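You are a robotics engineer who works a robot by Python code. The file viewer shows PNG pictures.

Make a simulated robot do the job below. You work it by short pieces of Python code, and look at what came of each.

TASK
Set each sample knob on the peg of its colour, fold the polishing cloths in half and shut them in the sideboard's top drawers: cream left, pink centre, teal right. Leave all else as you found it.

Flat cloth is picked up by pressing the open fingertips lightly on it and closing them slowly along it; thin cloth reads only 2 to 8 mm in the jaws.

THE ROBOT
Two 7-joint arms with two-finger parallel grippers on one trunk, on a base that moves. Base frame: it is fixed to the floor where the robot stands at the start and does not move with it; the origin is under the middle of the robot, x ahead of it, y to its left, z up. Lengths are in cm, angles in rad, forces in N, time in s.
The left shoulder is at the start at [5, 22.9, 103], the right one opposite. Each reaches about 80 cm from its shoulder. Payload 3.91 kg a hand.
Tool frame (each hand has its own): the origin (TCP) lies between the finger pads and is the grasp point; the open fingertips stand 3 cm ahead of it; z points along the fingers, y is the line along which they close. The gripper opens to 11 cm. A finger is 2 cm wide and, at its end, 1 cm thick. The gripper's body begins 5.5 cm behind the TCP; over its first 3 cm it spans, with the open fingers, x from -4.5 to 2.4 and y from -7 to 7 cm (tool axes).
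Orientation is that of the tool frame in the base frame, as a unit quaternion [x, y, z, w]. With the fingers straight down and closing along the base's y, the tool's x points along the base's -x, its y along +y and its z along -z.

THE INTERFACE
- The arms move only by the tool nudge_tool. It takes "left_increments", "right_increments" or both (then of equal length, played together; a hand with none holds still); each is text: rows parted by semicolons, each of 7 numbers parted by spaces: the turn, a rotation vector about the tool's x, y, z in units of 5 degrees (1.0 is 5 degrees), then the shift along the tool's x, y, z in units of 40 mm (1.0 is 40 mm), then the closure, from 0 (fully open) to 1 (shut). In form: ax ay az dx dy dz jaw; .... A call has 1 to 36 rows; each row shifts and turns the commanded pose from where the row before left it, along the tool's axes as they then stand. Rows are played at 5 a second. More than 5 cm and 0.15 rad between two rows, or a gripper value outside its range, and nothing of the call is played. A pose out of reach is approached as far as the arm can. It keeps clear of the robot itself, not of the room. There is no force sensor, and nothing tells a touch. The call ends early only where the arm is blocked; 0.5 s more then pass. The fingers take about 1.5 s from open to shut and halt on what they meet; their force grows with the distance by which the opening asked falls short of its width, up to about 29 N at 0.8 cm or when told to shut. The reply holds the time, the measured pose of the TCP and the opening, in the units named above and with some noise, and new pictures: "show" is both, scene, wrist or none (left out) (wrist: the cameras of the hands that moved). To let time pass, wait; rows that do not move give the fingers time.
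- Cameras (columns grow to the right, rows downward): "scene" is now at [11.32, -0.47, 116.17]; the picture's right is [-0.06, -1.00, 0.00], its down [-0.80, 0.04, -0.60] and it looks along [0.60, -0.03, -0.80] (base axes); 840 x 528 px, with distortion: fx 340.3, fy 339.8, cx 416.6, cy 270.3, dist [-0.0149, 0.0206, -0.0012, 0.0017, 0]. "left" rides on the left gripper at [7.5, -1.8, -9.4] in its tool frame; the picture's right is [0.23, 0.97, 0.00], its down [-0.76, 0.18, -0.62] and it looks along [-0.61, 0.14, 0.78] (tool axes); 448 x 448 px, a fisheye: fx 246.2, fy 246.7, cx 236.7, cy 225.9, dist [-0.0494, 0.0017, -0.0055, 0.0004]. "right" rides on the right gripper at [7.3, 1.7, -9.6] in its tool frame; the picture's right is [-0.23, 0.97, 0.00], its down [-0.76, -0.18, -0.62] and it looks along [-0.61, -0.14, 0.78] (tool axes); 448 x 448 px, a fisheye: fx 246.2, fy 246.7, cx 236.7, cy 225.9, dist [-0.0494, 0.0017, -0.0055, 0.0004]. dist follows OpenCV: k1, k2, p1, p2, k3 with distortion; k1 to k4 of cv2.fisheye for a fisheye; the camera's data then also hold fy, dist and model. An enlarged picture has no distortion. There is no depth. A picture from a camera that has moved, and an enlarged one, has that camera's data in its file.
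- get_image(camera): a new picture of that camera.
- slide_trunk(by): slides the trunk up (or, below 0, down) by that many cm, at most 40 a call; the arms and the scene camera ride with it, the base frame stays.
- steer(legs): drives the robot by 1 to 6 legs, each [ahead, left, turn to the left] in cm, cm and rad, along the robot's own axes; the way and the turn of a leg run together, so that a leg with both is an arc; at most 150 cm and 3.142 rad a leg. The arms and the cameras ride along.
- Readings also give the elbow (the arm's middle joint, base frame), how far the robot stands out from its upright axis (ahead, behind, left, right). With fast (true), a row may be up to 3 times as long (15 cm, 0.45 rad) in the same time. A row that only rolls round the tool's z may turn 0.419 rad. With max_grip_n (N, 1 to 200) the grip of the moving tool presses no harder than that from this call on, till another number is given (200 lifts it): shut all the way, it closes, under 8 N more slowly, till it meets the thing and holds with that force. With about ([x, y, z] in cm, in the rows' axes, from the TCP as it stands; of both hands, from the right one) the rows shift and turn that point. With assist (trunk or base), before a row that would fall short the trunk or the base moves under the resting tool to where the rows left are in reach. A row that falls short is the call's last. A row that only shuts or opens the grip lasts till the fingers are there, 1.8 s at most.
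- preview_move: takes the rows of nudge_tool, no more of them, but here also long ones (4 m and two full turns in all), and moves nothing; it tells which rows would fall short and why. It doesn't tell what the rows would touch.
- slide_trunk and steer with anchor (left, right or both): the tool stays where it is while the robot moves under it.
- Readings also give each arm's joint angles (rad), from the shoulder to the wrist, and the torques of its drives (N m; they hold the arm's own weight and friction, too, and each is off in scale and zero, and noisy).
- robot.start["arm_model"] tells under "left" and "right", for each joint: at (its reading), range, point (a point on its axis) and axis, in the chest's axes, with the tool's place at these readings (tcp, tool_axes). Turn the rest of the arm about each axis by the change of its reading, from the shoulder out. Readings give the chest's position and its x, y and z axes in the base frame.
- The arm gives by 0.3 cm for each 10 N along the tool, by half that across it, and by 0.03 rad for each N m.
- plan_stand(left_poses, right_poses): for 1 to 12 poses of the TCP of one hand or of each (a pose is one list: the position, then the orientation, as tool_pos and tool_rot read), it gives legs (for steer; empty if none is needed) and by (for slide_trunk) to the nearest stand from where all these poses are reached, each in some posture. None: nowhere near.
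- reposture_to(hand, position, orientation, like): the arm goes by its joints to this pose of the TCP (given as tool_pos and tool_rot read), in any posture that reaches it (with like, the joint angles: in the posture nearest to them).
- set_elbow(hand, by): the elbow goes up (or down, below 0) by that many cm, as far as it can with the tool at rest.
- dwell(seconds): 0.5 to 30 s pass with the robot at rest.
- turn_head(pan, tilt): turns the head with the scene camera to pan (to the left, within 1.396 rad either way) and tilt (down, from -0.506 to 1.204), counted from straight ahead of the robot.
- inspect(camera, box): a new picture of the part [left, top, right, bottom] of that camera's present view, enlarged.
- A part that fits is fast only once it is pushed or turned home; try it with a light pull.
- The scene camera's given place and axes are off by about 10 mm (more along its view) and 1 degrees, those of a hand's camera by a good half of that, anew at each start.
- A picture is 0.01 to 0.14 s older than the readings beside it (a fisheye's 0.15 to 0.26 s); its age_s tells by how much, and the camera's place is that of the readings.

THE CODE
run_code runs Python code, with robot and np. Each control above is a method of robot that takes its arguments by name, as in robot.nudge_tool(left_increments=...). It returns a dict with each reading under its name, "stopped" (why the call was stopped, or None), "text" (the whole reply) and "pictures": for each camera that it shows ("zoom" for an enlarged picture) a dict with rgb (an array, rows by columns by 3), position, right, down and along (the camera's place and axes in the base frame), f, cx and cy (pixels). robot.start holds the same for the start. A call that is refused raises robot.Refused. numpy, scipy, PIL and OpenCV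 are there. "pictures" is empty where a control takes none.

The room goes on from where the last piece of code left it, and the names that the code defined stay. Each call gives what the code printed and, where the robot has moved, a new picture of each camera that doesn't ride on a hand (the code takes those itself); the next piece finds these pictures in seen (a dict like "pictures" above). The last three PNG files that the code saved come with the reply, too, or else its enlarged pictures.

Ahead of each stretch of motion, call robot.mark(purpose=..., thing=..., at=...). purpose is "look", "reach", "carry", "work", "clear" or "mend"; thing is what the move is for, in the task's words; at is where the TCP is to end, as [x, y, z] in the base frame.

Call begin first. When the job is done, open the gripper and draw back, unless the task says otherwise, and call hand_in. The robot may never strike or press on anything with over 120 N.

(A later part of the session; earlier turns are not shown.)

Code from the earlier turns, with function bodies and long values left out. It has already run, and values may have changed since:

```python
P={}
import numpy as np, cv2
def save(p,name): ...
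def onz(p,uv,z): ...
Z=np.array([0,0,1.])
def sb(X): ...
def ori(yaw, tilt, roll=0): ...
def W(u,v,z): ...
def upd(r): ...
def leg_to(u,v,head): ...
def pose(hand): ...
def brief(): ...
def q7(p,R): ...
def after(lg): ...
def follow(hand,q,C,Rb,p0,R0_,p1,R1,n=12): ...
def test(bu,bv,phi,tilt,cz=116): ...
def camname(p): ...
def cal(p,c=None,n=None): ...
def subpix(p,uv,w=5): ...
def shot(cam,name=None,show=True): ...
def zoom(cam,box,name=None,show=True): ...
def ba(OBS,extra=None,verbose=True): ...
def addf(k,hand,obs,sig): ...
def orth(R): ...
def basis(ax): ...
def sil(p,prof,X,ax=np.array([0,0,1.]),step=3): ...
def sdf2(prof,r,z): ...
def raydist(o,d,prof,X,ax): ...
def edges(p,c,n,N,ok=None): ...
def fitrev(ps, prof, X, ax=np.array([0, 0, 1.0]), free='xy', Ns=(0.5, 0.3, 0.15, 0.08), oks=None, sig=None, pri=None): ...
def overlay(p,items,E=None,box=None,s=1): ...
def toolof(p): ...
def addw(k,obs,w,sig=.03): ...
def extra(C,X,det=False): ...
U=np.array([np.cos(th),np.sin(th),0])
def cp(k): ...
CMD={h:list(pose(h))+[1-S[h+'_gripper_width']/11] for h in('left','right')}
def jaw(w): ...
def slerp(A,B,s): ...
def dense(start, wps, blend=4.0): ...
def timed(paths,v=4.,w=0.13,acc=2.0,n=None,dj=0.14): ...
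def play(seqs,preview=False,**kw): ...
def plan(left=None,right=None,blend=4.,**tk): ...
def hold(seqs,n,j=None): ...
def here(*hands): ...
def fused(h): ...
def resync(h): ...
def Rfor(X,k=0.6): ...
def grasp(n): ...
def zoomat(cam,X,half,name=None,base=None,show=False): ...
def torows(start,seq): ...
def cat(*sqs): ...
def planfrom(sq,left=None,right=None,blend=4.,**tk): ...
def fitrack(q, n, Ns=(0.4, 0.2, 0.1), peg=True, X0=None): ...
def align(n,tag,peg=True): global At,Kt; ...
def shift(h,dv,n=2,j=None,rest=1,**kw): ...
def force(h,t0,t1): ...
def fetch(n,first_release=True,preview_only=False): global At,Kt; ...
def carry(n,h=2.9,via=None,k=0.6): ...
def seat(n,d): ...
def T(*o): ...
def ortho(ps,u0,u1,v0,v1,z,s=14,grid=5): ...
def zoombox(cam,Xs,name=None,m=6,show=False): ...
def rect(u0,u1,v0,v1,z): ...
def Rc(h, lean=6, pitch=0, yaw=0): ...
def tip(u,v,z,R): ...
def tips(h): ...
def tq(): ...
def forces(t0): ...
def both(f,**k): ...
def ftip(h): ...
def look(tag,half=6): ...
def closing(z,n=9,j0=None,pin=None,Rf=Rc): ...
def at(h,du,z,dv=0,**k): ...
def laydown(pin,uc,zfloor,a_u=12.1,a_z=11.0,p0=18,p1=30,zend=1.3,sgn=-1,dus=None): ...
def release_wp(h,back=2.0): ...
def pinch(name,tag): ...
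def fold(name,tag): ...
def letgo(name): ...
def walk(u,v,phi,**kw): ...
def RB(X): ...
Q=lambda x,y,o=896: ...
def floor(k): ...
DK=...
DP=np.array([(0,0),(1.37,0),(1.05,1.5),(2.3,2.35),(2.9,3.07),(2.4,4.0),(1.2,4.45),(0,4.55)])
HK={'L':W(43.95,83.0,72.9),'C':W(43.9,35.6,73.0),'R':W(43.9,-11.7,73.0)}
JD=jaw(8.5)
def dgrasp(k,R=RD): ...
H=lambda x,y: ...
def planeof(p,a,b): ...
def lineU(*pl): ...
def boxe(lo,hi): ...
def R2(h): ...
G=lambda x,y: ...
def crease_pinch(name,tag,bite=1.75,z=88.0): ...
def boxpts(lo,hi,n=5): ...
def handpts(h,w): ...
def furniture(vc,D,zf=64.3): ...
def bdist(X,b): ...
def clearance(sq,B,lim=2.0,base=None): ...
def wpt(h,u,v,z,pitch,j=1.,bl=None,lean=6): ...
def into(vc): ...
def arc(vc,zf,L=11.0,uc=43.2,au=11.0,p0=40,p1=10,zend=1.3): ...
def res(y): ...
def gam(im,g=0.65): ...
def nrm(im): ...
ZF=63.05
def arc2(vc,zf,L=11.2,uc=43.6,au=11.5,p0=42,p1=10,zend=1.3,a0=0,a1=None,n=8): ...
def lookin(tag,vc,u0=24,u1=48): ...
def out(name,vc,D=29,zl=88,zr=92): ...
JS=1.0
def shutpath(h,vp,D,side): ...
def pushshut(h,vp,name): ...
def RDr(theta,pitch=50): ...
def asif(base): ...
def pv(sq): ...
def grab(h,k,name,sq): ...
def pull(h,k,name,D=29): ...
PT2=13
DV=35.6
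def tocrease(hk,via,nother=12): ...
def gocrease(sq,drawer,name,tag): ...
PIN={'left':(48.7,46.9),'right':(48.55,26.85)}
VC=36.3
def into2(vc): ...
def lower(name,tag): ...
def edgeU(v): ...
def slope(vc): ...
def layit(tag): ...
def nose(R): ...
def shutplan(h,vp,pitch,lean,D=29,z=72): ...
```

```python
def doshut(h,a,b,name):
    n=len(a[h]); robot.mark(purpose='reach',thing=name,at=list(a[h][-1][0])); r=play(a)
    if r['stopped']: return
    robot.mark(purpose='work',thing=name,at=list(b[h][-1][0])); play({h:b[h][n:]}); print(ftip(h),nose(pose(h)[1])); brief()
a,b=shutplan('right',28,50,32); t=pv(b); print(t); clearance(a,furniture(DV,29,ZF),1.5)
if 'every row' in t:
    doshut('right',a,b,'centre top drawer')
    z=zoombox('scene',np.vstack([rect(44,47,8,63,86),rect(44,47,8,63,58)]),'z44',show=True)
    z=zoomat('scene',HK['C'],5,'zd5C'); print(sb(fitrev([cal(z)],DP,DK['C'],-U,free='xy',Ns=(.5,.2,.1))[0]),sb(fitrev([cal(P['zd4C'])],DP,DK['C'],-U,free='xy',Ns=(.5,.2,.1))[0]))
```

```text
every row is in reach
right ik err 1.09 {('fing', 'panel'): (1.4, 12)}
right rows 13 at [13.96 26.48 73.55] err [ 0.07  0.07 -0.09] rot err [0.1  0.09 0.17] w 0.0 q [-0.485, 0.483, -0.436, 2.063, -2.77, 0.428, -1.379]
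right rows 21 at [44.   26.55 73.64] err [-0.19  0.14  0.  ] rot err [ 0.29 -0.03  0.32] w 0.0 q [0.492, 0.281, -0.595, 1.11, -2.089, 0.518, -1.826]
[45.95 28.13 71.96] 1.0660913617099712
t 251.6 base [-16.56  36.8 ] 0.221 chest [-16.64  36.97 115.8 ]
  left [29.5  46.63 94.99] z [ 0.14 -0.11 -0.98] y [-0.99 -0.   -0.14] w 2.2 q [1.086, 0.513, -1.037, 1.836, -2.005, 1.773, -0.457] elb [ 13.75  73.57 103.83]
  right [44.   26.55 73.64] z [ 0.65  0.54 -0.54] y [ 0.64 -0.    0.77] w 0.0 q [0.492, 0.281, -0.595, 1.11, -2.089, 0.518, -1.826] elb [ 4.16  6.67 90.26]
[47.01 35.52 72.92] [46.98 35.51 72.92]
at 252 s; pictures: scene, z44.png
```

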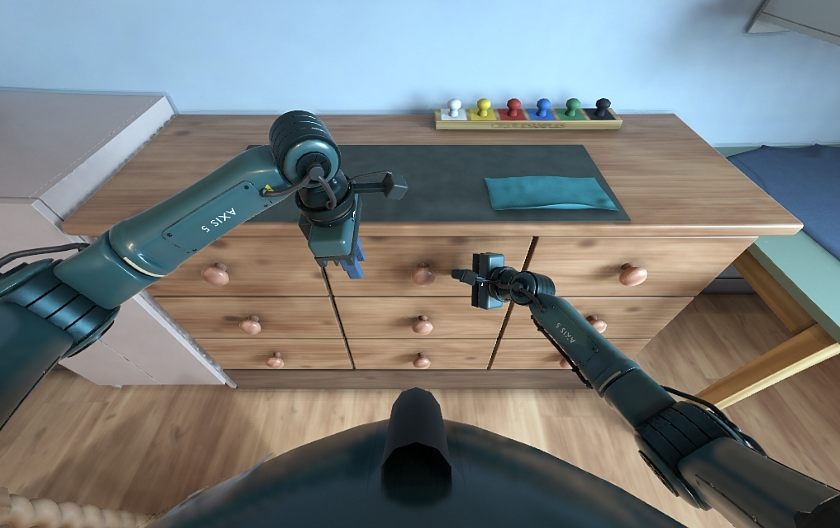

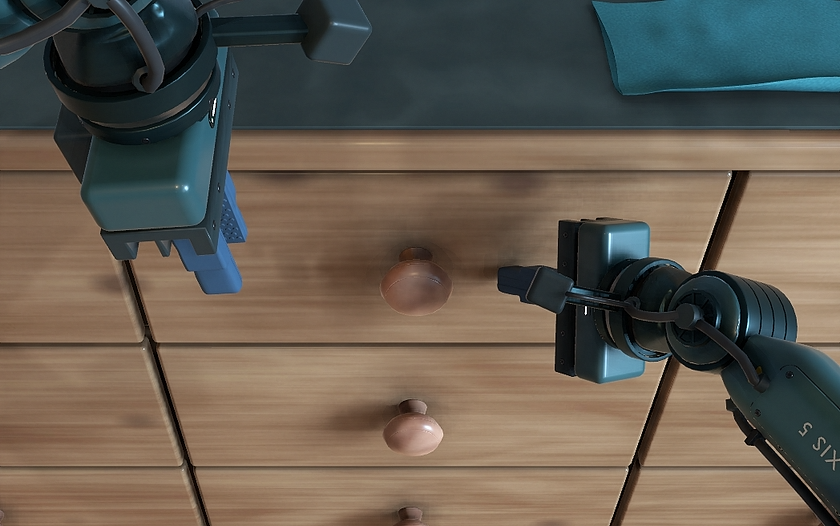

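```python
s_=seen['scene']; s_['cam']='scene'
z=zoom('scene',[720,200,840,340],'ztab'); 
for zt in (75,76,77): print(zt,sb(onz(cal(P['s0']),[(640,311),(580,229)],zt)).ravel(),sb(onz(cal(s_),[(760,238),(839,300)],zt)).ravel())
B3=(-12.8,3,0); f=asif(B3); RK=RDr(55,38); g=dgrasp('R',RK); pre=g-5*RK[:,2]; p0,R0_,j0=CMD['right']
mid=f((pre-3*RK[:,2]-2*U+1*Z,RK,JD))
sq=plan(right=[(p0-5*U+.5*Z,R0_,JS,4),mid],v=3.4,acc=2.5)
t=pv(planfrom(sq,right=[f((pre,RK,JD)),f((g,RK,JD,0)),f((g-29*U,RK,1.,0)),f((g-29*U-4.5*RK[:,2],RK,JD))],v=4,acc=1)); print(t,sb(mid[0]))
clearance({'right':sq['right'][1:]},furniture(DV,0,ZF),1.5)
if 'every row' in t:
    robot.mark(purpose='clear',thing='centre top drawer',at=list(mid[0])); play(sq)
    z=zoomat('scene',HK['C'],5,'zd6C'); print(sb(fitrev([cal(z)],DP,DK['C'],-U,free='xy',Ns=(.5,.2,.1))[0]))
    robot.mark(purpose='reach',thing='right top drawer',at=list(g)); walk(*B3)
```

```text
75 [ 25.46 -40.8   75.    42.48 -41.53  75.  ] [ 54.04 -44.9   75.    35.77 -47.51  75.  ]
76 [ 25.1  -39.92  76.    41.73 -40.63  76.  ] [ 52.99 -43.46  76.    35.04 -46.01  76.  ]
77 [ 24.75 -39.03  77.    40.98 -39.73  77.  ] [ 51.93 -42.01  77.    34.31 -44.52  77.  ]
right hand would fall short: row 13, 14 (row 13: joint 7 at its end (1 is at the shoulder); short by 2.5 cm and 0.0 rad; another posture of the arm reaches the last pose; with assist the robot looks for a place from which the rows are in reach) [32.78 16.28 77.99]
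right ik err 0.0 {}
at 252 s; pictures: scene, ztab.png
```

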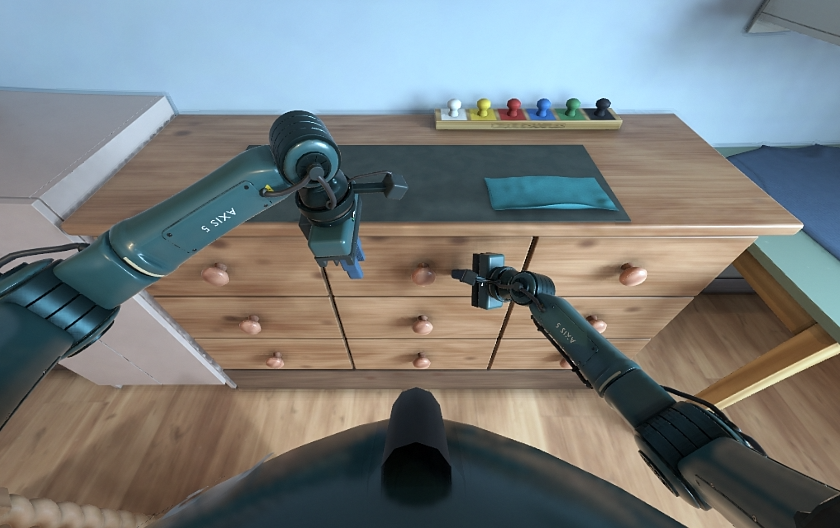

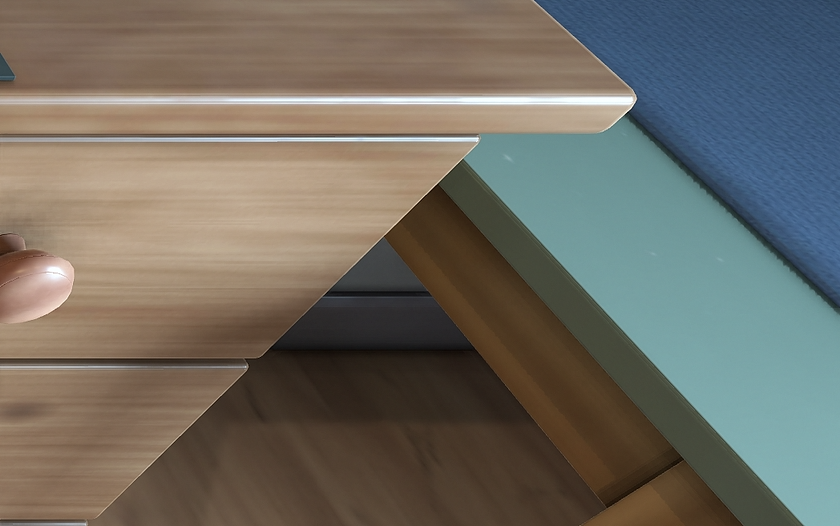

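```python
opts={}
for theta,pitch in ((70,38),(70,45),(85,40),(55,46),(40,44),(20,45),(0,48),(85,50)):
    Rk=RDr(theta,pitch); g=dgrasp('R',Rk); pre=g-5*Rk[:,2]; mid=f((pre-3*Rk[:,2]-2*U+1*Z,Rk,JD))
    s=plan(right=[(p0-5*U+.5*Z,R0_,JS,4),mid],v=3.4,acc=2.5)
    t=pv(planfrom(s,right=[f((pre,Rk,JD)),f((g,Rk,JD,0)),f((g-29*U,Rk,1.,0)),f((g-29*U-4.5*Rk[:,2],Rk,JD))],v=4,acc=1)); print(theta,pitch,len(s['right']),t[:150]); opts[theta,pitch]=s
```

```text
70 38 10 right hand would fall short: row 8, 9, 10, 11, 12, 13, 20, 21, 22, 23, 24, 25, 26 (row 8: joint 7 at its end (1 is at the shoulder); short by 1.5 cm a
70 45 10 right hand would fall short: row 8, 9, 10, 11, 12, 13, 19, 20, 21, 22, 23, 24, 25, 26 (row 8: joint 7 at its end (1 is at the shoulder); short by 1.2 
85 40 10 right hand would fall short: row 7, 8, 9, 10, 11, 12, 13, 21, 22, 23, 24, 25, 26, 27 (row 7: joint 7 at its end (1 is at the shoulder); short by 1.3 c
55 46 11 right hand would fall short: row 25, 26, 27, 28 (row 25: the arm would meet the robot's body; short by 0.5 cm and 0.0 rad; another posture of the arm 
40 44 12 right hand would fall short: row 26, 27, 28, 29 (row 26: the arm would meet the robot's body; short by 0.5 cm and 0.0 rad; no clear posture reaches th
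20 45 14 right hand would fall short: row 18, 19, 20, 21, 22, 23, 24 (row 18: joint 5 at its end (1 is at the shoulder); short by 1.9 cm and 0.0 rad; no clear 
0 48 16 right hand would fall short: row 11, 12, 13, 14, 20, 21, 22, 23, 24, 25, 26, 27 (row 11: joint 5 at its end (1 is at the shoulder); short by 0.4 cm an
85 50 10 right hand would fall short: row 7, 8, 9, 10, 11, 12, 13, 20, 21, 22, 23, 24, 25, 26 (row 7: joint 7 at its end (1 is at the shoulder); short by 0.7 c
at 252 s; pictures: scene
```

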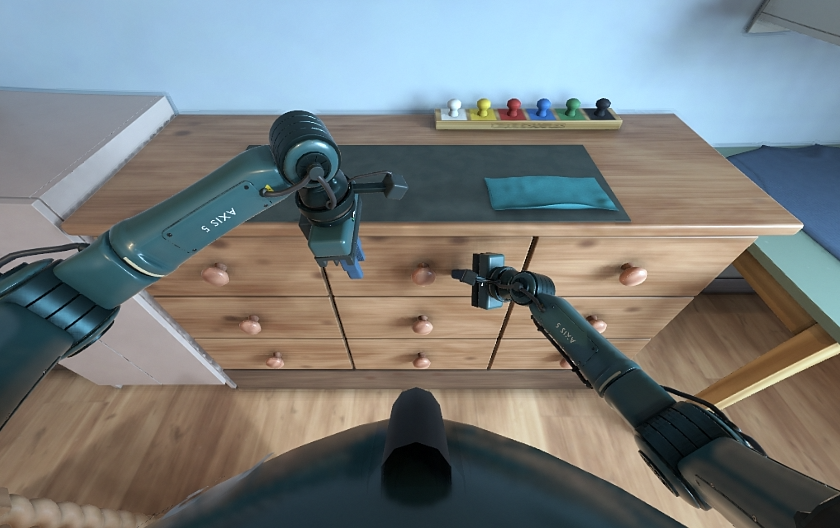

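```python
for B3 in ((-13.5,3,0),(-13.5,1.5,0)):
  f=asif(B3)
  for theta,pitch in ((50,40),(50,44),(45,38),(55,43),(38,38)):
    Rk=RDr(theta,pitch); g=dgrasp('R',Rk); pre=g-5*Rk[:,2]; mid=f((pre-3*Rk[:,2]-2*U+1*Z,Rk,JD))
    s=plan(right=[(p0-5*U+.5*Z,R0_,JS,4),mid],v=3.4,acc=2.5)
    t=pv(planfrom(s,right=[f((pre,Rk,JD)),f((g,Rk,JD,0)),f((g-29*U,Rk,1.,0)),f((g-29*U-4.5*Rk[:,2],Rk,JD))],v=4,acc=1)); print(B3,theta,pitch,len(s['right']),t[:130]); opts[B3,theta,pitch]=s
```

```text
(-13.5, 3, 0) 50 40 11 every row is in reach
(-13.5, 3, 0) 50 44 11 every row is in reach
(-13.5, 3, 0) 45 38 12 every row is in reach
(-13.5, 3, 0) 55 43 11 every row is in reach
(-13.5, 3, 0) 38 38 12 every row is in reach
(-13.5, 1.5, 0) 50 40 11 every row is in reach
(-13.5, 1.5, 0) 50 44 11 right hand would fall short: row 27, 28 (row 27: the arm would meet the robot's body; short by 0.8 cm and 0.0 rad; no clear postur
(-13.5, 1.5, 0) 45 38 12 every row is in reach
(-13.5, 1.5, 0) 55 43 11 right hand would fall short: row 27, 28 (row 27: the arm would meet the robot's body; short by 0.4 cm and 0.0 rad; another posture
(-13.5, 1.5, 0) 38 38 12 right hand would fall short: row 29 (row 29: the arm would meet the robot's body; short by 0.4 cm and 0.0 rad; the last pose is in
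at 252 s; pictures: scene
```

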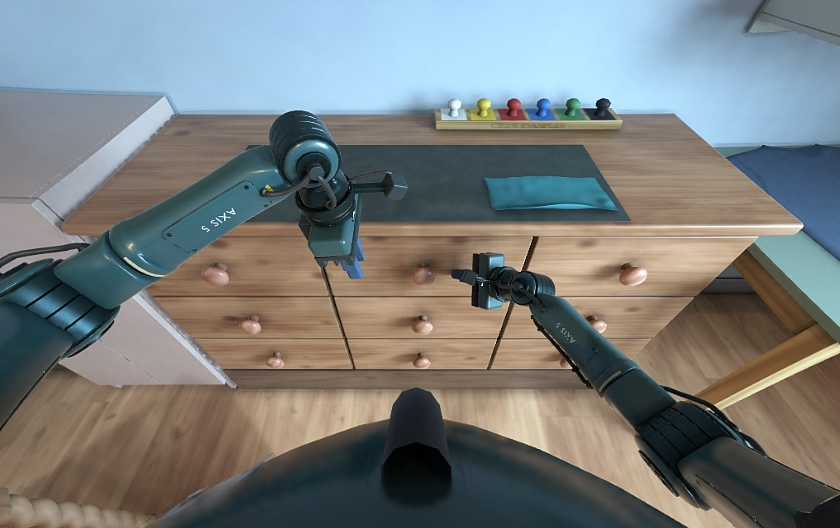

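```python
B3=(-13.5,3,0); RK=RDr(50,40); sq=opts[B3,50,40]
robot.mark(purpose='clear',thing='centre top drawer',at=list(sq['right'][-1][0])); play(sq)
z=zoomat('scene',HK['C'],5,'zd6C'); print('centre knob',sb(fitrev([cal(z)],DP,DK['C'],-U,free='xy',Ns=(.5,.2,.1))[0]))
robot.mark(purpose='reach',thing='right top drawer',at=list(dgrasp('R',RK))); r=walk(-13.8,3,0)
DV=-11.9
if not r['stopped']:
    z=zoomat('scene',HK['R'],5,'zd7R'); X=fitrev([cal(z),cal(P['zd4R'])],DP,DK['R'],-U,free='xyz',Ns=(.5,.2,.1))[0]; print('right knob',sb(X))
    g=dgrasp('R',RK); pre=g-5*RK[:,2]; sq=hold(plan(right=[(pre,RK,JD)],v=2.5,acc=1.5),2)
    full=planfrom(sq,right=[(g,RK,JD)],v=2.2,acc=1.5); clearance(full,furniture(DV,0,ZF),2.5)
    t=pv(planfrom(full,right=[(g-29*U,RK,1.,0),(g-29*U-4.5*RK[:,2],RK,JD)],v=4)); print(t)
    if 'every row' in t: ok=grab('right','R','right top drawer',sq); print(ok)
```

```text
right rows 11 at [33.22 16.79 78.23] err [-0.01 -0.01 -0.12] rot err [ 0.24 -0.    0.18] w 8.53 q [0.382, 0.911, -0.909, 1.662, -1.772, 0.241, -2.588]
centre knob [46.98 35.5  72.92]
leg [2.76, -33.95, -0.0017]
t 257.7 base [-13.72   3.18] 0.221 chest [-13.77   3.21 115.84]
  left [32.28 12.78 95.05] z [ 0.14 -0.11 -0.98] y [-0.99 -0.   -0.14] w 2.2 q [1.086, 0.513, -1.037, 1.836, -2.005, 1.773, -0.456] elb [ 16.29  39.81 103.94]
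  right [ 36.   -16.96  78.24] z [ 0.64  0.59 -0.49] y [-0.    0.64  0.77] w 8.53 q [0.384, 0.913, -0.909, 1.662, -1.765, 0.241, -2.594] elb [  0.05 -43.32  97.61]
right knob [ 46.96 -11.74  73.01]
right ik err 0.06 {('body', 'top'): (2.1, 9), ('body', 'knob'): (2.4, 9), ('fing', 'panel'): (1.1, 9), ('fing', 'knob'): (-0.0, 9)}
every row is in reach
right rows 6 at [ 40.35 -15.58  75.95] err [ 0.11 -0.1   0.11] rot err [ 0.15 -0.06  0.1 ] w 8.53 q [0.473, 0.756, -0.925, 1.44, -1.573, 0.284, -2.843]
knob off by [0.17 0.15 0.32] 0.007
right rows 7 at [ 43.44 -12.28  73.71] err [-0.13  0.17  0.11] rot err [ 0.37 -0.1   0.3 ] w 5.74 q [0.527, 0.579, -0.913, 1.232, -1.51, 0.312, -2.993]
True
at 261 s; pictures: scene, a.png
```

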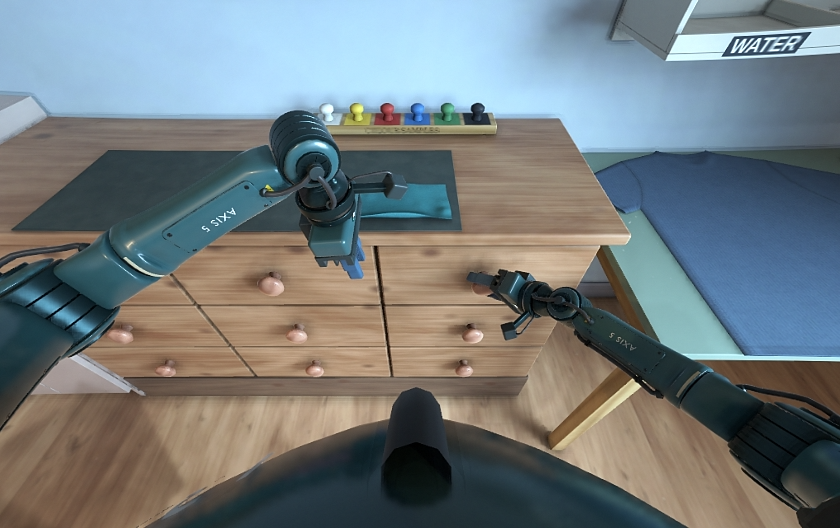

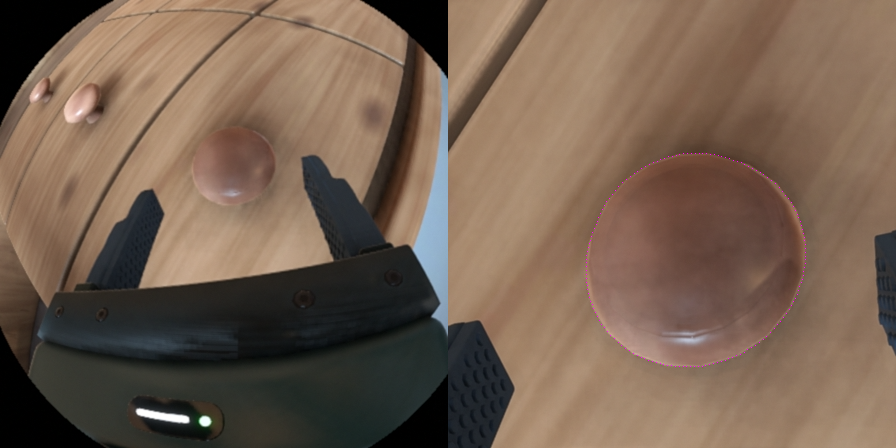

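```python
DV=-11.75
pull('right','R','right top drawer')
PIN={'left':(48.6,18.8),'right':(48.7,-1.3)}
cands={}
if tips('right')[0]<20:
  for nm,via in {
   'a':[(W(13,-15,88),RDr(50,28),jaw(7),6),(W(27,-9,93),slerp(RK,R2('right'),.5),jaw(5),7)],
   'b':[(W(13,-18,89),RDr(55,22),jaw(7),6),(W(28,-11,94),slerp(RK,R2('right'),.5),jaw(5),7)],
   'c':[(W(13,-13,89),RDr(45,20),jaw(7),7),(W(28,-8,94),slerp(RK,R2('right'),.6),jaw(5),7)]}.items():
    s=tocrease('right',via,10); cands[nm]=s; print(nm,len(s['left']),pv(s)[:170]); clearance({'right':s['right'][3:]},furniture(DV,29,ZF),1.5)
```

```text
every row is in reach
right rows 2 at [ 42.34 -12.32  73.78] err [0.26 0.12 0.18] rot err [ 0.3  -0.18 -0.02] w 5.74 q [0.51, 0.616, -0.941, 1.293, -1.566, 0.276, -2.913]
right rows 15 at [ 15.08 -12.33  73.7 ] err [0.5  0.12 0.1 ] rot err [ 0.36 -0.62 -0.05] w 5.74 q [-0.532, 0.761, -0.447, 2.049, -2.52, 0.157, -2.367]
t 265.1 base [-13.71   3.15] 0.221 chest [-13.76   3.17 115.85]
  left [32.29 12.74 95.03] z [ 0.13 -0.11 -0.99] y [-0.99  0.   -0.13] w 2.2 q [1.086, 0.513, -1.037, 1.836, -2.005, 1.773, -0.457] elb [ 16.29  39.81 103.94]
  right [ 15.08 -12.33  73.7 ] z [ 0.65  0.59 -0.48] y [-0.01  0.64  0.77] w 5.74 q [-0.532, 0.761, -0.447, 2.049, -2.52, 0.157, -2.367] elb [-18.91 -40.73  95.06]
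a 24 right hand would fall short: row 9, 10, 11, 12, 13, 14 (row 9: joint 4 at its end (1 is at the shoulder); short by 3.0 cm and 0.122 rad; another posture of the arm reache
right ik err 2.11 {('fing', 'panel'): (1.3, 4), ('fing', 'knob'): (0.1, 0)}
b 24 every row is in reach
right ik err 0.29 {('fing', 'knob'): (0.0, 0)}
c 24 right hand would fall short: row 8, 9, 10 (row 8: joint 4 at its end (1 is at the shoulder); short by 1.7 cm and 0.052 rad; another posture of the arm reaches the last po
right ik err 1.51 {('fing', 'knob'): (0.0, 0)}
at 265 s; pictures: scene, zopenR.png, w.png
```

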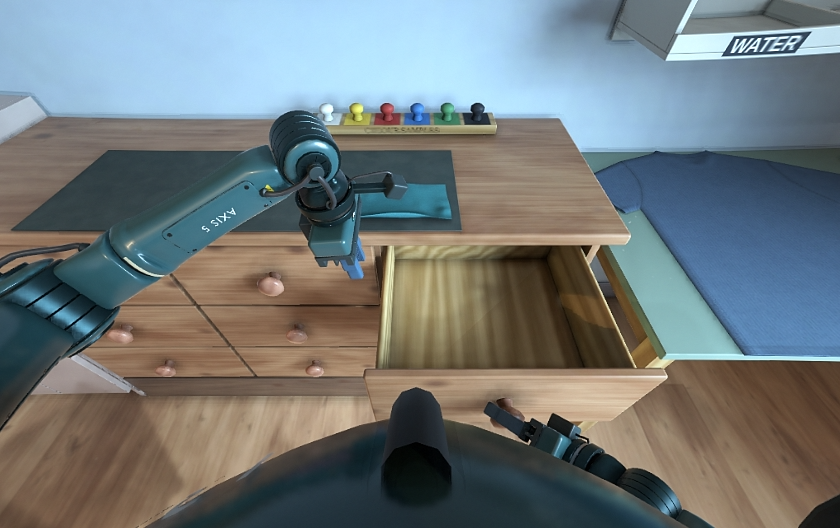

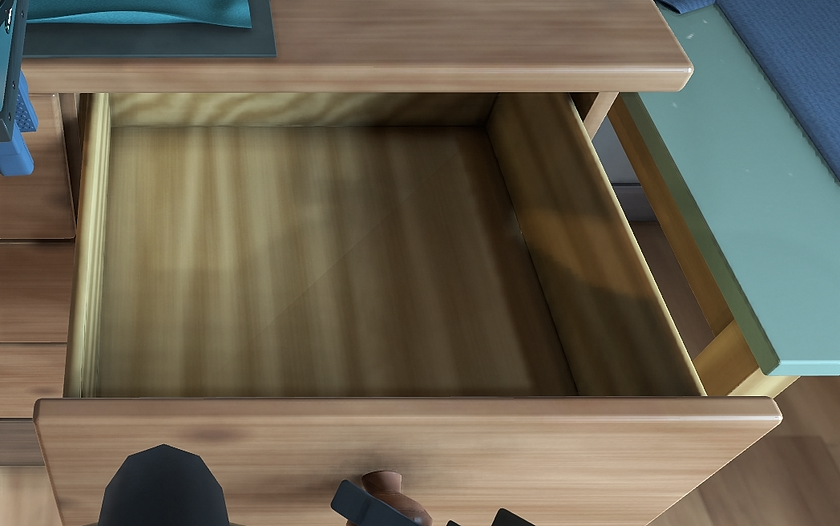

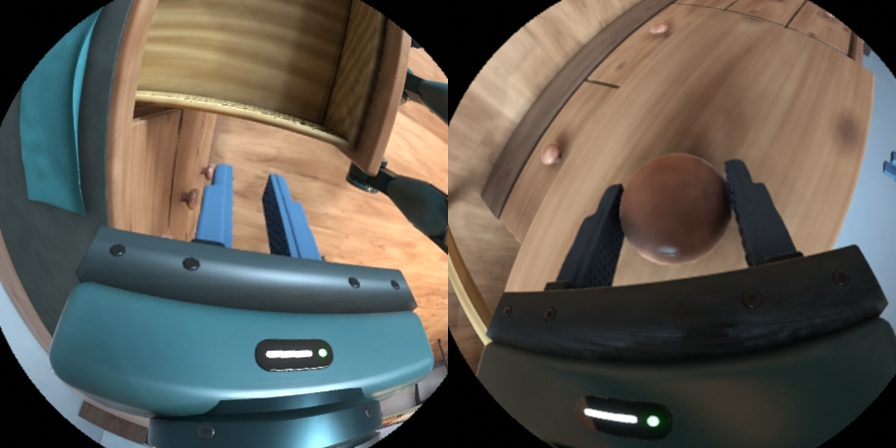

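```python
print('centre was',sb(onz(cal(P['zopenC']),[(200,395),(600,395)],82.6)),'right',sb(onz(cal(P['zopenR']),[(200,398),(600,397)],82.6)))
print('back foot',sb(onz(cal(P['zopenC']),[(218,134),(599,134)],63)),sb(onz(cal(P['zopenR']),[(112,126),(486,126)],63)))
gocrease(cands['b'],'right top drawer','teal','46')
z=zoombox('scene',np.vstack([rect(18,47,DV-24,DV+24,84),rect(25,47,DV-24,DV+24,63)]),'z46d')
```

```text
centre was [[19.57 49.06 82.6 ]
 [19.55 24.36 82.6 ]] right [[ 19.98   1.06  82.6 ]
 [ 19.96 -23.75  82.6 ]]
back foot [[61.06 56.48 63.  ]
 [61.01 14.51 63.  ]] [[ 61.53   9.06  63.  ]
 [ 61.37 -32.87  63.  ]]
right rows 2 at [ 14.61 -12.43  73.53] err [ 0.03  0.02 -0.07] rot err [ 0.33 -0.03 -0.35] w 8.53 q [-0.538, 0.757, -0.447, 2.047, -2.52, 0.161, -2.367]
left rows 2 at [32.28 12.73 94.99] err [-0.04  0.02 -0.  ] rot err [ 0.05  0.1  -0.21] w 2.2 q [1.086, 0.515, -1.037, 1.84, -2.005, 1.775, -0.454]
right rows 22 at [48.37 -1.66 92.99] err [ 0.04 -0.05 -0.1 ] rot err [ 0.12 -0.09 -0.01] w 3.25 q [1.201, 0.105, -0.962, 0.993, -2.265, 1.555, -0.892]
left rows 22 at [48.08 18.96 93.09] err [-0.15 -0.15  0.  ] rot err [ 0.33 -0.14 -0.25] w 3.19 q [1.213, 0.41, -1.052, 1.166, -2.075, 1.518, -0.963]
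t 272.1 base [-13.72   3.16] 0.221 chest [-13.87   3.19 116.01]
  left [48.08 18.96 93.09] z [ 0.23 -0.1  -0.97] y [-0.97  0.01 -0.23] w 3.19 q [1.213, 0.41, -1.052, 1.166, -2.075, 1.518, -0.963] elb [ 18.96  36.83 106.69]
  right [48.37 -1.66 92.99] z [ 0.23  0.11 -0.97] y [ 0.97 -0.    0.23] w 3.25 q [1.201, 0.105, -0.962, 0.993, -2.265, 1.555, -0.892] elb [ 20.45 -21.37 106.04]
at 272 s; pictures: scene, w.png, z46.png, a.png
```

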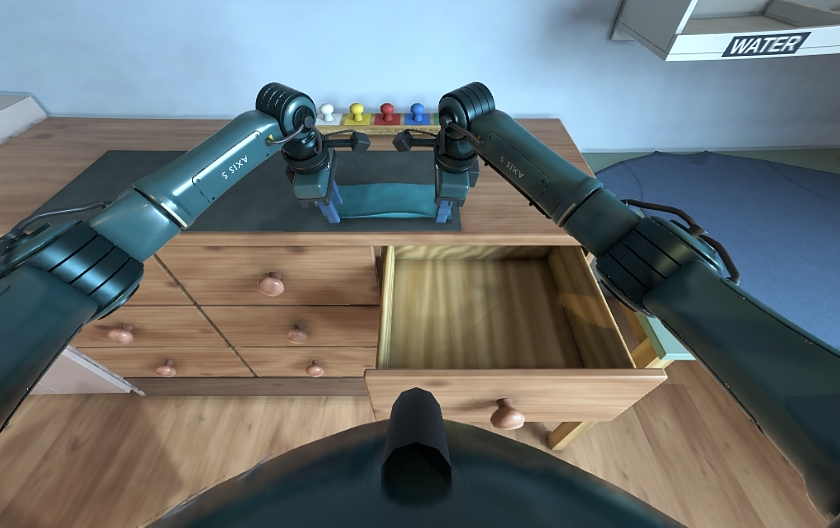

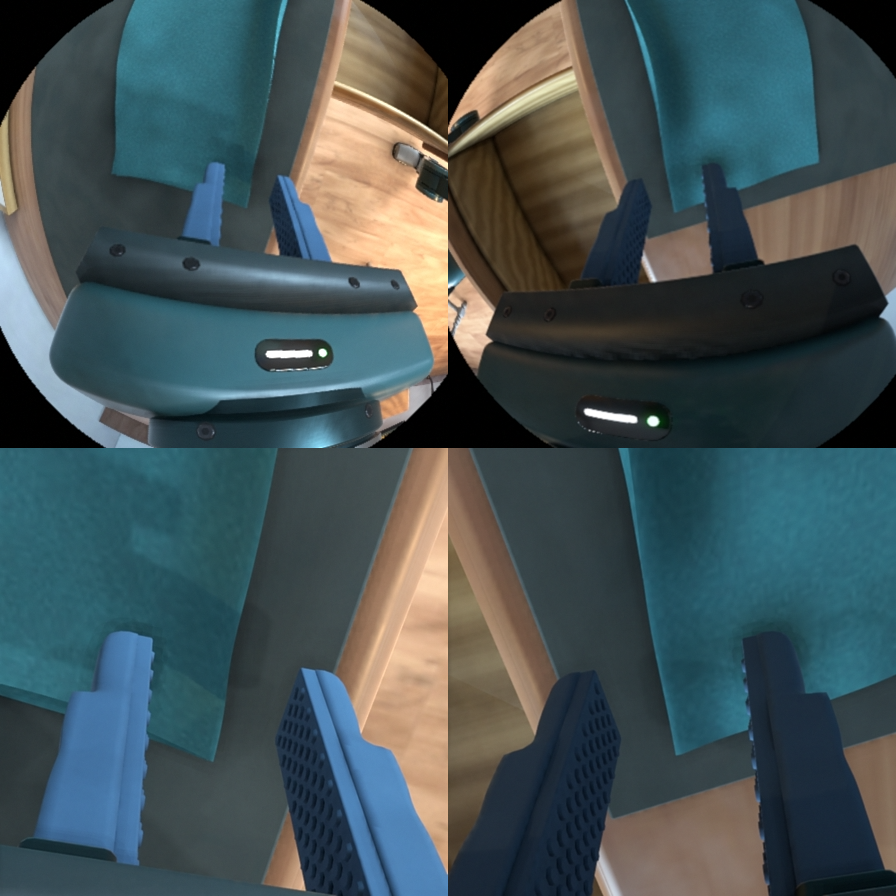

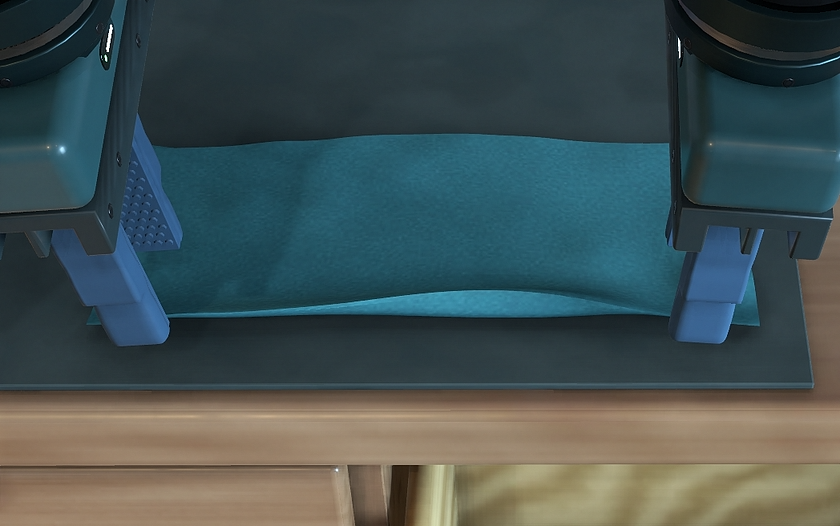

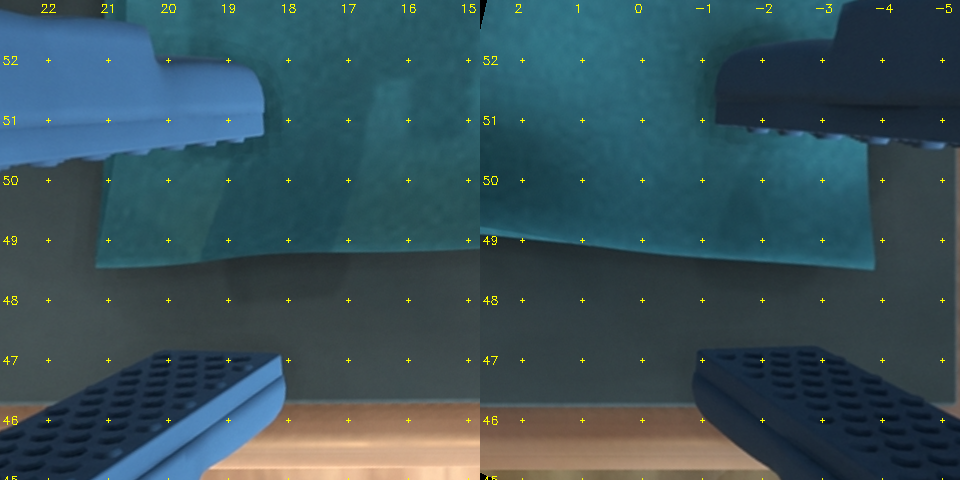

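```python
PIN={'left':(48.8,18.75),'right':(48.75,-1.4)}
t=pv(both(lambda h:[wpt(h,PIN[h][0]+1.7,PIN[h][1],88.1,PT2,1.)],v=2)); print(t)
if 'every row' in t:
    crease_pinch('teal','47',z=88.08)
    VC=-10.4
    s1_=hold(both(into2(VC),v=2.6,w=0.1,acc=2.5),3); s2_=planfrom(s1_,**{h:slope(VC)(h) for h in PIN},v=1.3,w=0.09,acc=1.5)
    print(len(s1_['left']),len(s2_['left'])); clearance(s2_,furniture(DV,29,ZF),3); print(pv(s2_))
```

```text
every row is in reach
left rows 14 at [49.65 19.01 91.09] err [-0.08 -0.06  0.1 ] rot err [ 0.08 -0.02 -0.12] w 0.21 q [1.21, 0.365, -1.068, 1.049, -2.082, 1.456, -1.021]
right rows 14 at [49.65 -1.81 91.1 ] err [-0.03 -0.1   0.11] rot err [-0.02  0.08 -0.02] w 0.23 q [1.21, 0.068, -0.976, 0.866, -2.265, 1.485, -0.949]
{'left': array([ 2.95, -1.27, -0.01]), 'right': array([-0.64, -1.54, -1.79])} [50.32 18.65 88.07] [50.27 -1.52 88.16]
24 38
left ik err 0.0 {('body', 'top'): (1.1, 20), ('body', 'panel'): (2.5, 37), ('body', 'front wall'): (1.0, 37), ('fing', 'top'): (0.9, 0), ('fing', 'floor'): (1.0, 37)}
right ik err 0.0 {('body', 'top'): (1.1, 20), ('body', 'panel'): (2.5, 37), ('body', 'front wall'): (1.0, 37), ('fing', 'top'): (0.9, 0), ('fing', 'floor'): (1.0, 37), ('forearm', 'panel'): (1.6, 37)}
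every row is in reach
at 275 s; pictures: scene, w.png, z47.png
```

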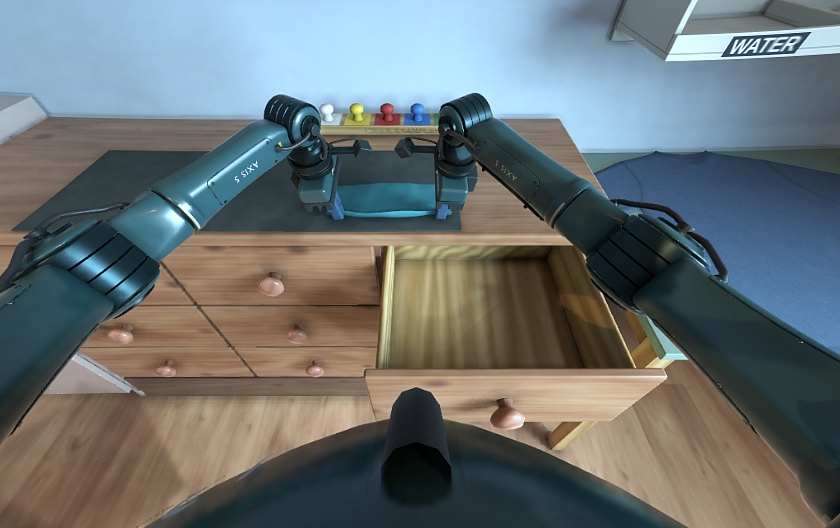

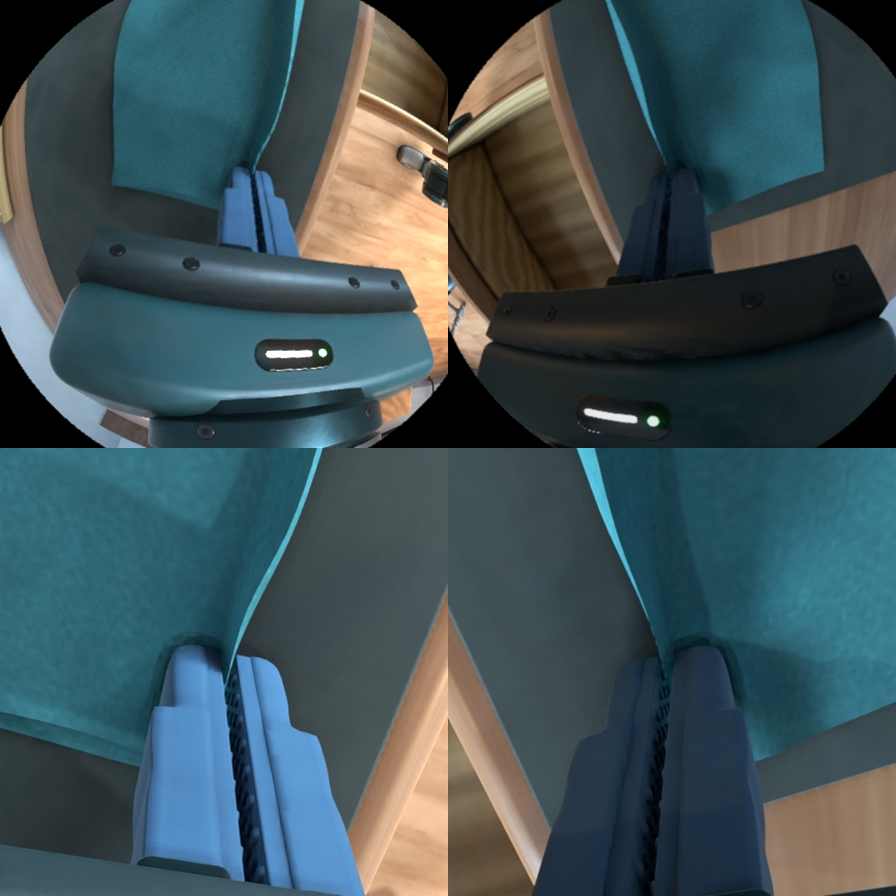

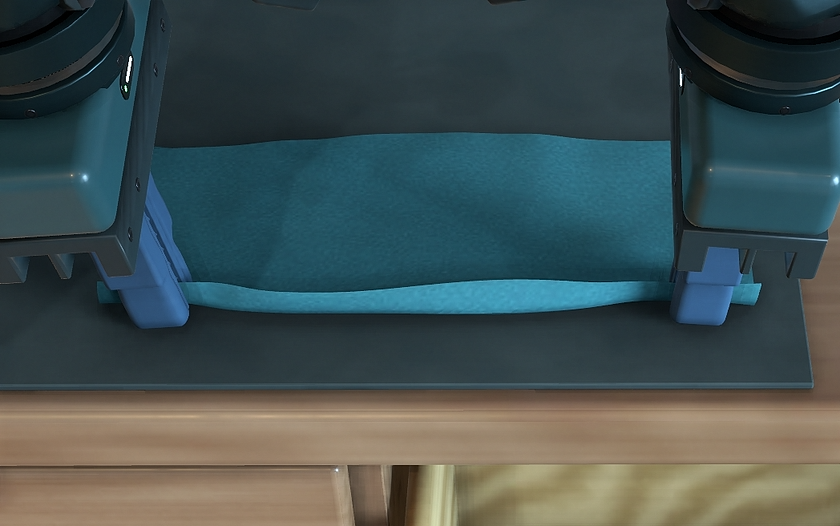

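```python
s2_=lower('teal','48')
```

```text
left rows 24 at [41.41  0.05 78.12] err [-0.19  0.06  0.1 ] rot err [ 0.06  0.3  -0.3 ] w 0.21 q [1.054, 0.155, -1.639, 1.323, -2.791, 1.059, -0.079]
right rows 24 at [ 41.6  -20.7   78.04] err [-0.01  0.09  0.02] rot err [0.02 0.13 0.09] w 0.23 q [0.517, 0.73, -0.85, 1.625, -2.707, 0.866, -0.803]
t 279.9 base [-13.72   3.16] 0.221 chest [-13.69   3.21 115.87]
  left [41.41  0.05 78.12] z [ 0.66 -0.11 -0.74] y [-0.75  0.   -0.67] w 0.21 q [1.054, 0.155, -1.639, 1.323, -2.791, 1.059, -0.079] elb [ 17.85  28.79 100.93]
  right [ 41.6  -20.7   78.04] z [ 0.66  0.11 -0.74] y [0.74 0.   0.67] w 0.23 q [0.517, 0.73, -0.85, 1.625, -2.707, 0.866, -0.803] elb [  4.44 -39.11  95.83]
left ik err 0.0 {('body', 'top'): (1.3, 0), ('body', 'front wall'): (1.0, 15), ('fing', 'floor'): (1.0, 13)}
right ik err 0.0 {('body', 'top'): (1.3, 0), ('body', 'front wall'): (1.0, 15), ('fing', 'floor'): (1.0, 13), ('forearm', 'panel'): (1.5, 13)}
every row is in reach
at 280 s; pictures: scene, a.png, b.png
```

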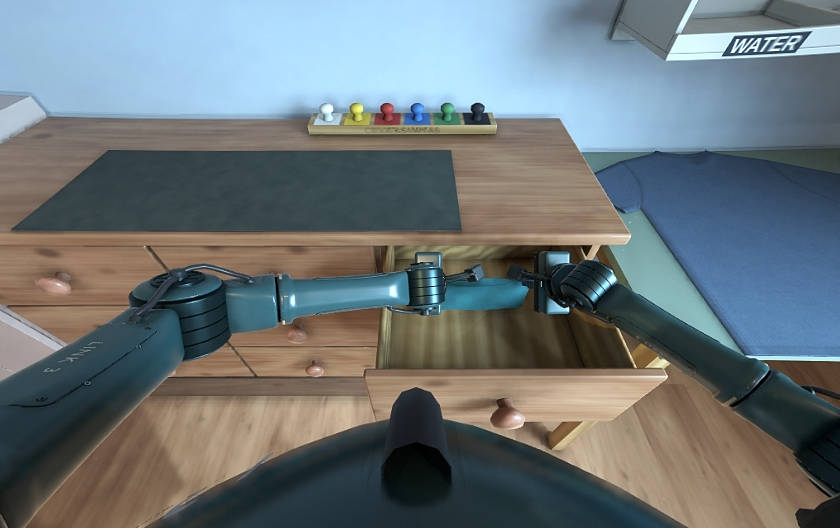

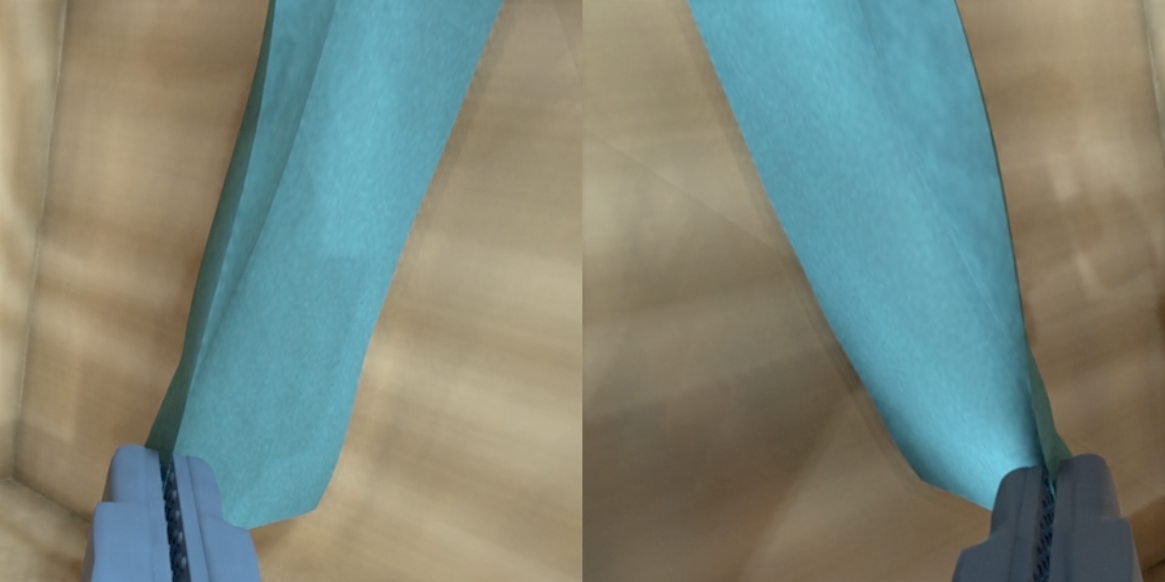

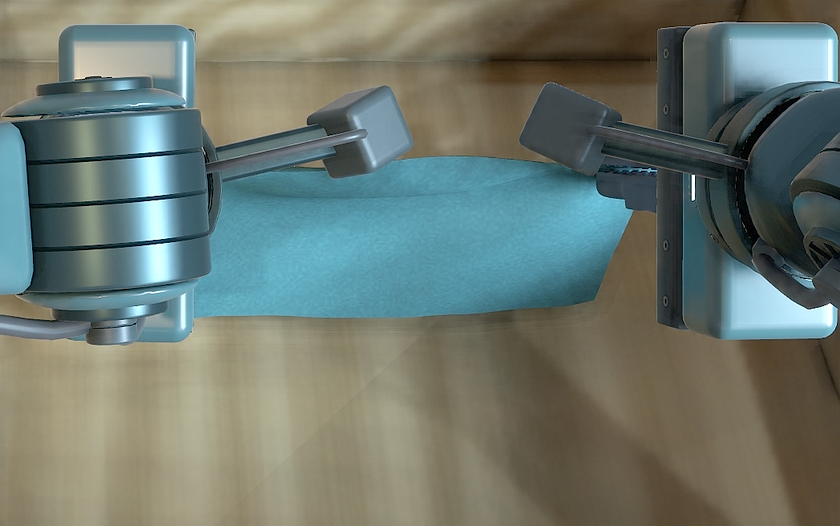

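```python
layit('49')
```

```text
left ik err 0.0 {('body', 'top'): (1.3, 0), ('body', 'front wall'): (1.0, 15), ('fing', 'floor'): (1.0, 13)}
right ik err 0.0 {('body', 'top'): (1.3, 0), ('body', 'front wall'): (1.0, 15), ('fing', 'floor'): (1.0, 13)}
every row is in reach
left rows 16 at [30.7  -0.01 67.29] err [-0.14  0.    0.07] rot err [-0.08  0.11 -0.06] w 0.21 q [0.948, 0.082, -1.648, 1.114, -2.142, 1.077, -0.403]
right rows 16 at [ 30.91 -20.6   67.18] err [ 0.07  0.19 -0.04] rot err [ 0.09  0.18 -0.07] w 0.23 q [0.527, 0.672, -0.965, 1.433, -2.262, 1.19, -0.983]
[30.92 -0.38 64.22] [ 31.18 -20.35  64.16]
at 284 s; pictures: scene, a.png, c.png, b.png
```

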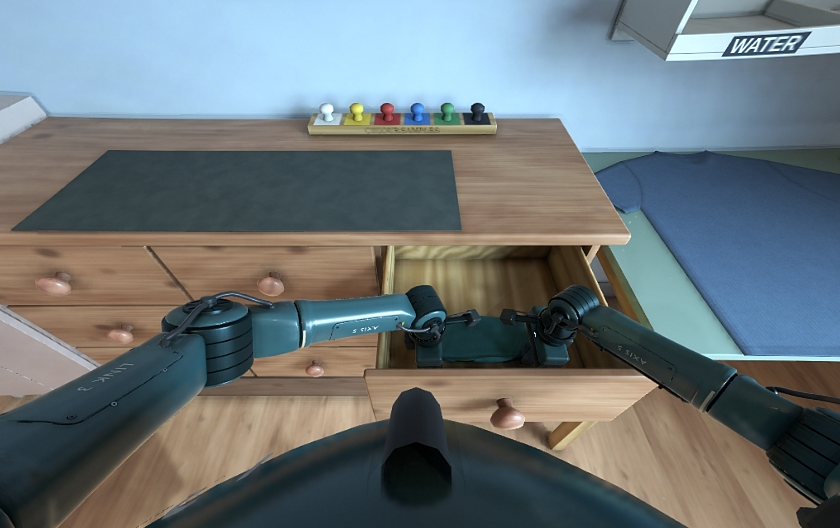

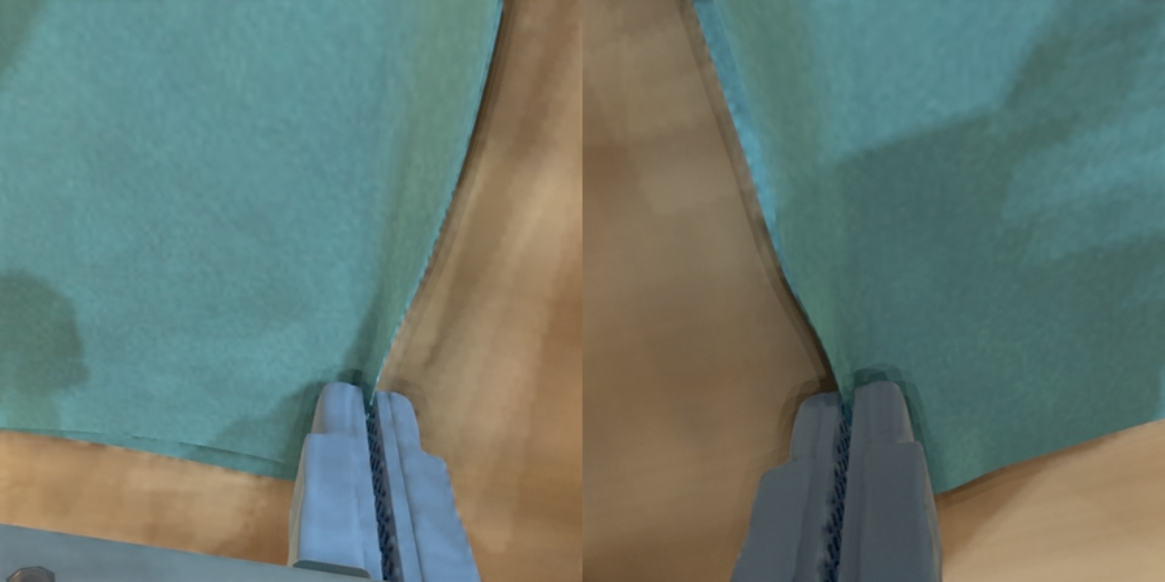

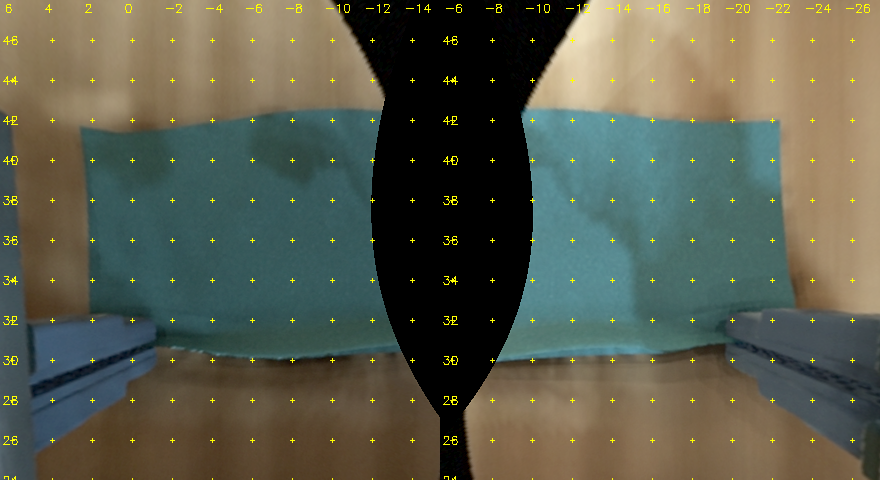

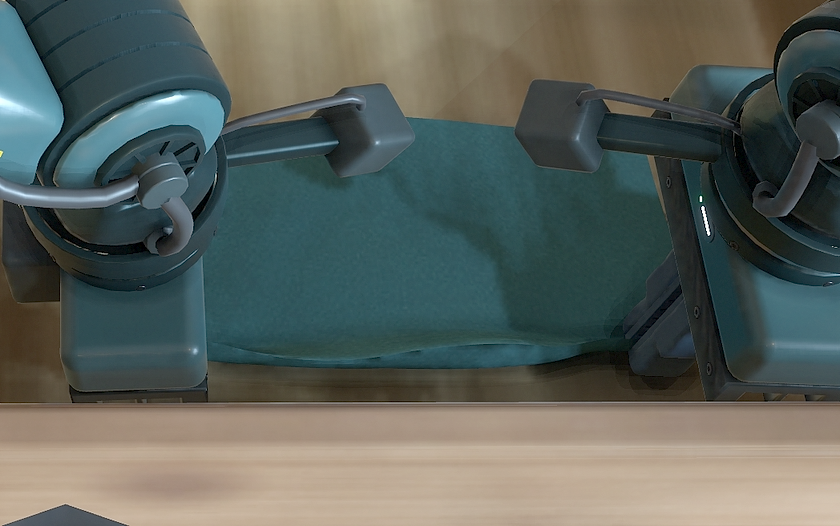

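```python
import inspect as _i
print(VC,DV,ZF)
for h in ('left','right'):
    print(h, sb(ftip(h)), CMD[h][2])
brief()
```

```text
-10.4 -11.75 63.05
left [30.11 -7.03 64.22] 1.0
right [ 26.07 -26.59  64.16] 1.0
t 283.5 base [-13.72   3.16] 0.221 chest [-13.69   3.21 115.89]
  left [30.7  -0.01 67.29] z [ 0.08 -0.11 -0.99] y [-1.    0.   -0.09] w 0.21 q [0.948, 0.082, -1.648, 1.114, -2.142, 1.077, -0.403] elb [16.4  26.46 98.22]
  right [ 30.91 -20.6   67.18] z [ 0.08  0.11 -0.99] y [ 1.   -0.    0.08] w 0.23 q [0.527, 0.672, -0.965, 1.433, -2.262, 1.19, -0.983] elb [  4.84 -37.8   94.51]
at 284 s; pictures: none, as the robot has not moved
```

```python
out('teal',VC,zl=92,zr=88)
brief()
```

```text
left ik err 0.0 {('body', 'front wall'): (1.0, 1), ('fing', 'floor'): (0.9, 0)}
right ik err 0.0 {('body', 'front wall'): (1.0, 1), ('fing', 'floor'): (0.9, 0)}
16 rows: every row is in reach
left rows 16 at [29.49  0.01 94.94] err [-0.09  0.02 -0.01] rot err [-0.05 -0.25 -0.02] w 2.21 q [1.367, 0.236, -1.412, 1.712, -1.881, 1.583, -0.138]
right rows 16 at [ 29.67 -20.95  90.85] err [ 0.08 -0.16 -0.1 ] rot err [ 0.08  0.08 -0.06] w 2.19 q [0.761, 0.904, -0.773, 1.99, -1.997, 1.674, -0.749]
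t 287.3 base [-13.72   3.16] 0.221 chest [-13.7    3.21 115.86]
  left [29.49  0.01 94.94] z [ 0.14 -0.11 -0.98] y [-0.99  0.   -0.14] w 2.21 q [1.367, 0.236, -1.412, 1.712, -1.881, 1.583, -0.138] elb [ 21.42  31.22 110.1 ]
  right [ 29.67 -20.95  90.85] z [ 0.14  0.11 -0.98] y [ 0.99 -0.    0.14] w 2.19 q [0.761, 0.904, -0.773, 1.99, -1.997, 1.674, -0.749] elb [  5.98 -43.23 102.05]
at 287 s; pictures: scene, b.png, c.png
```

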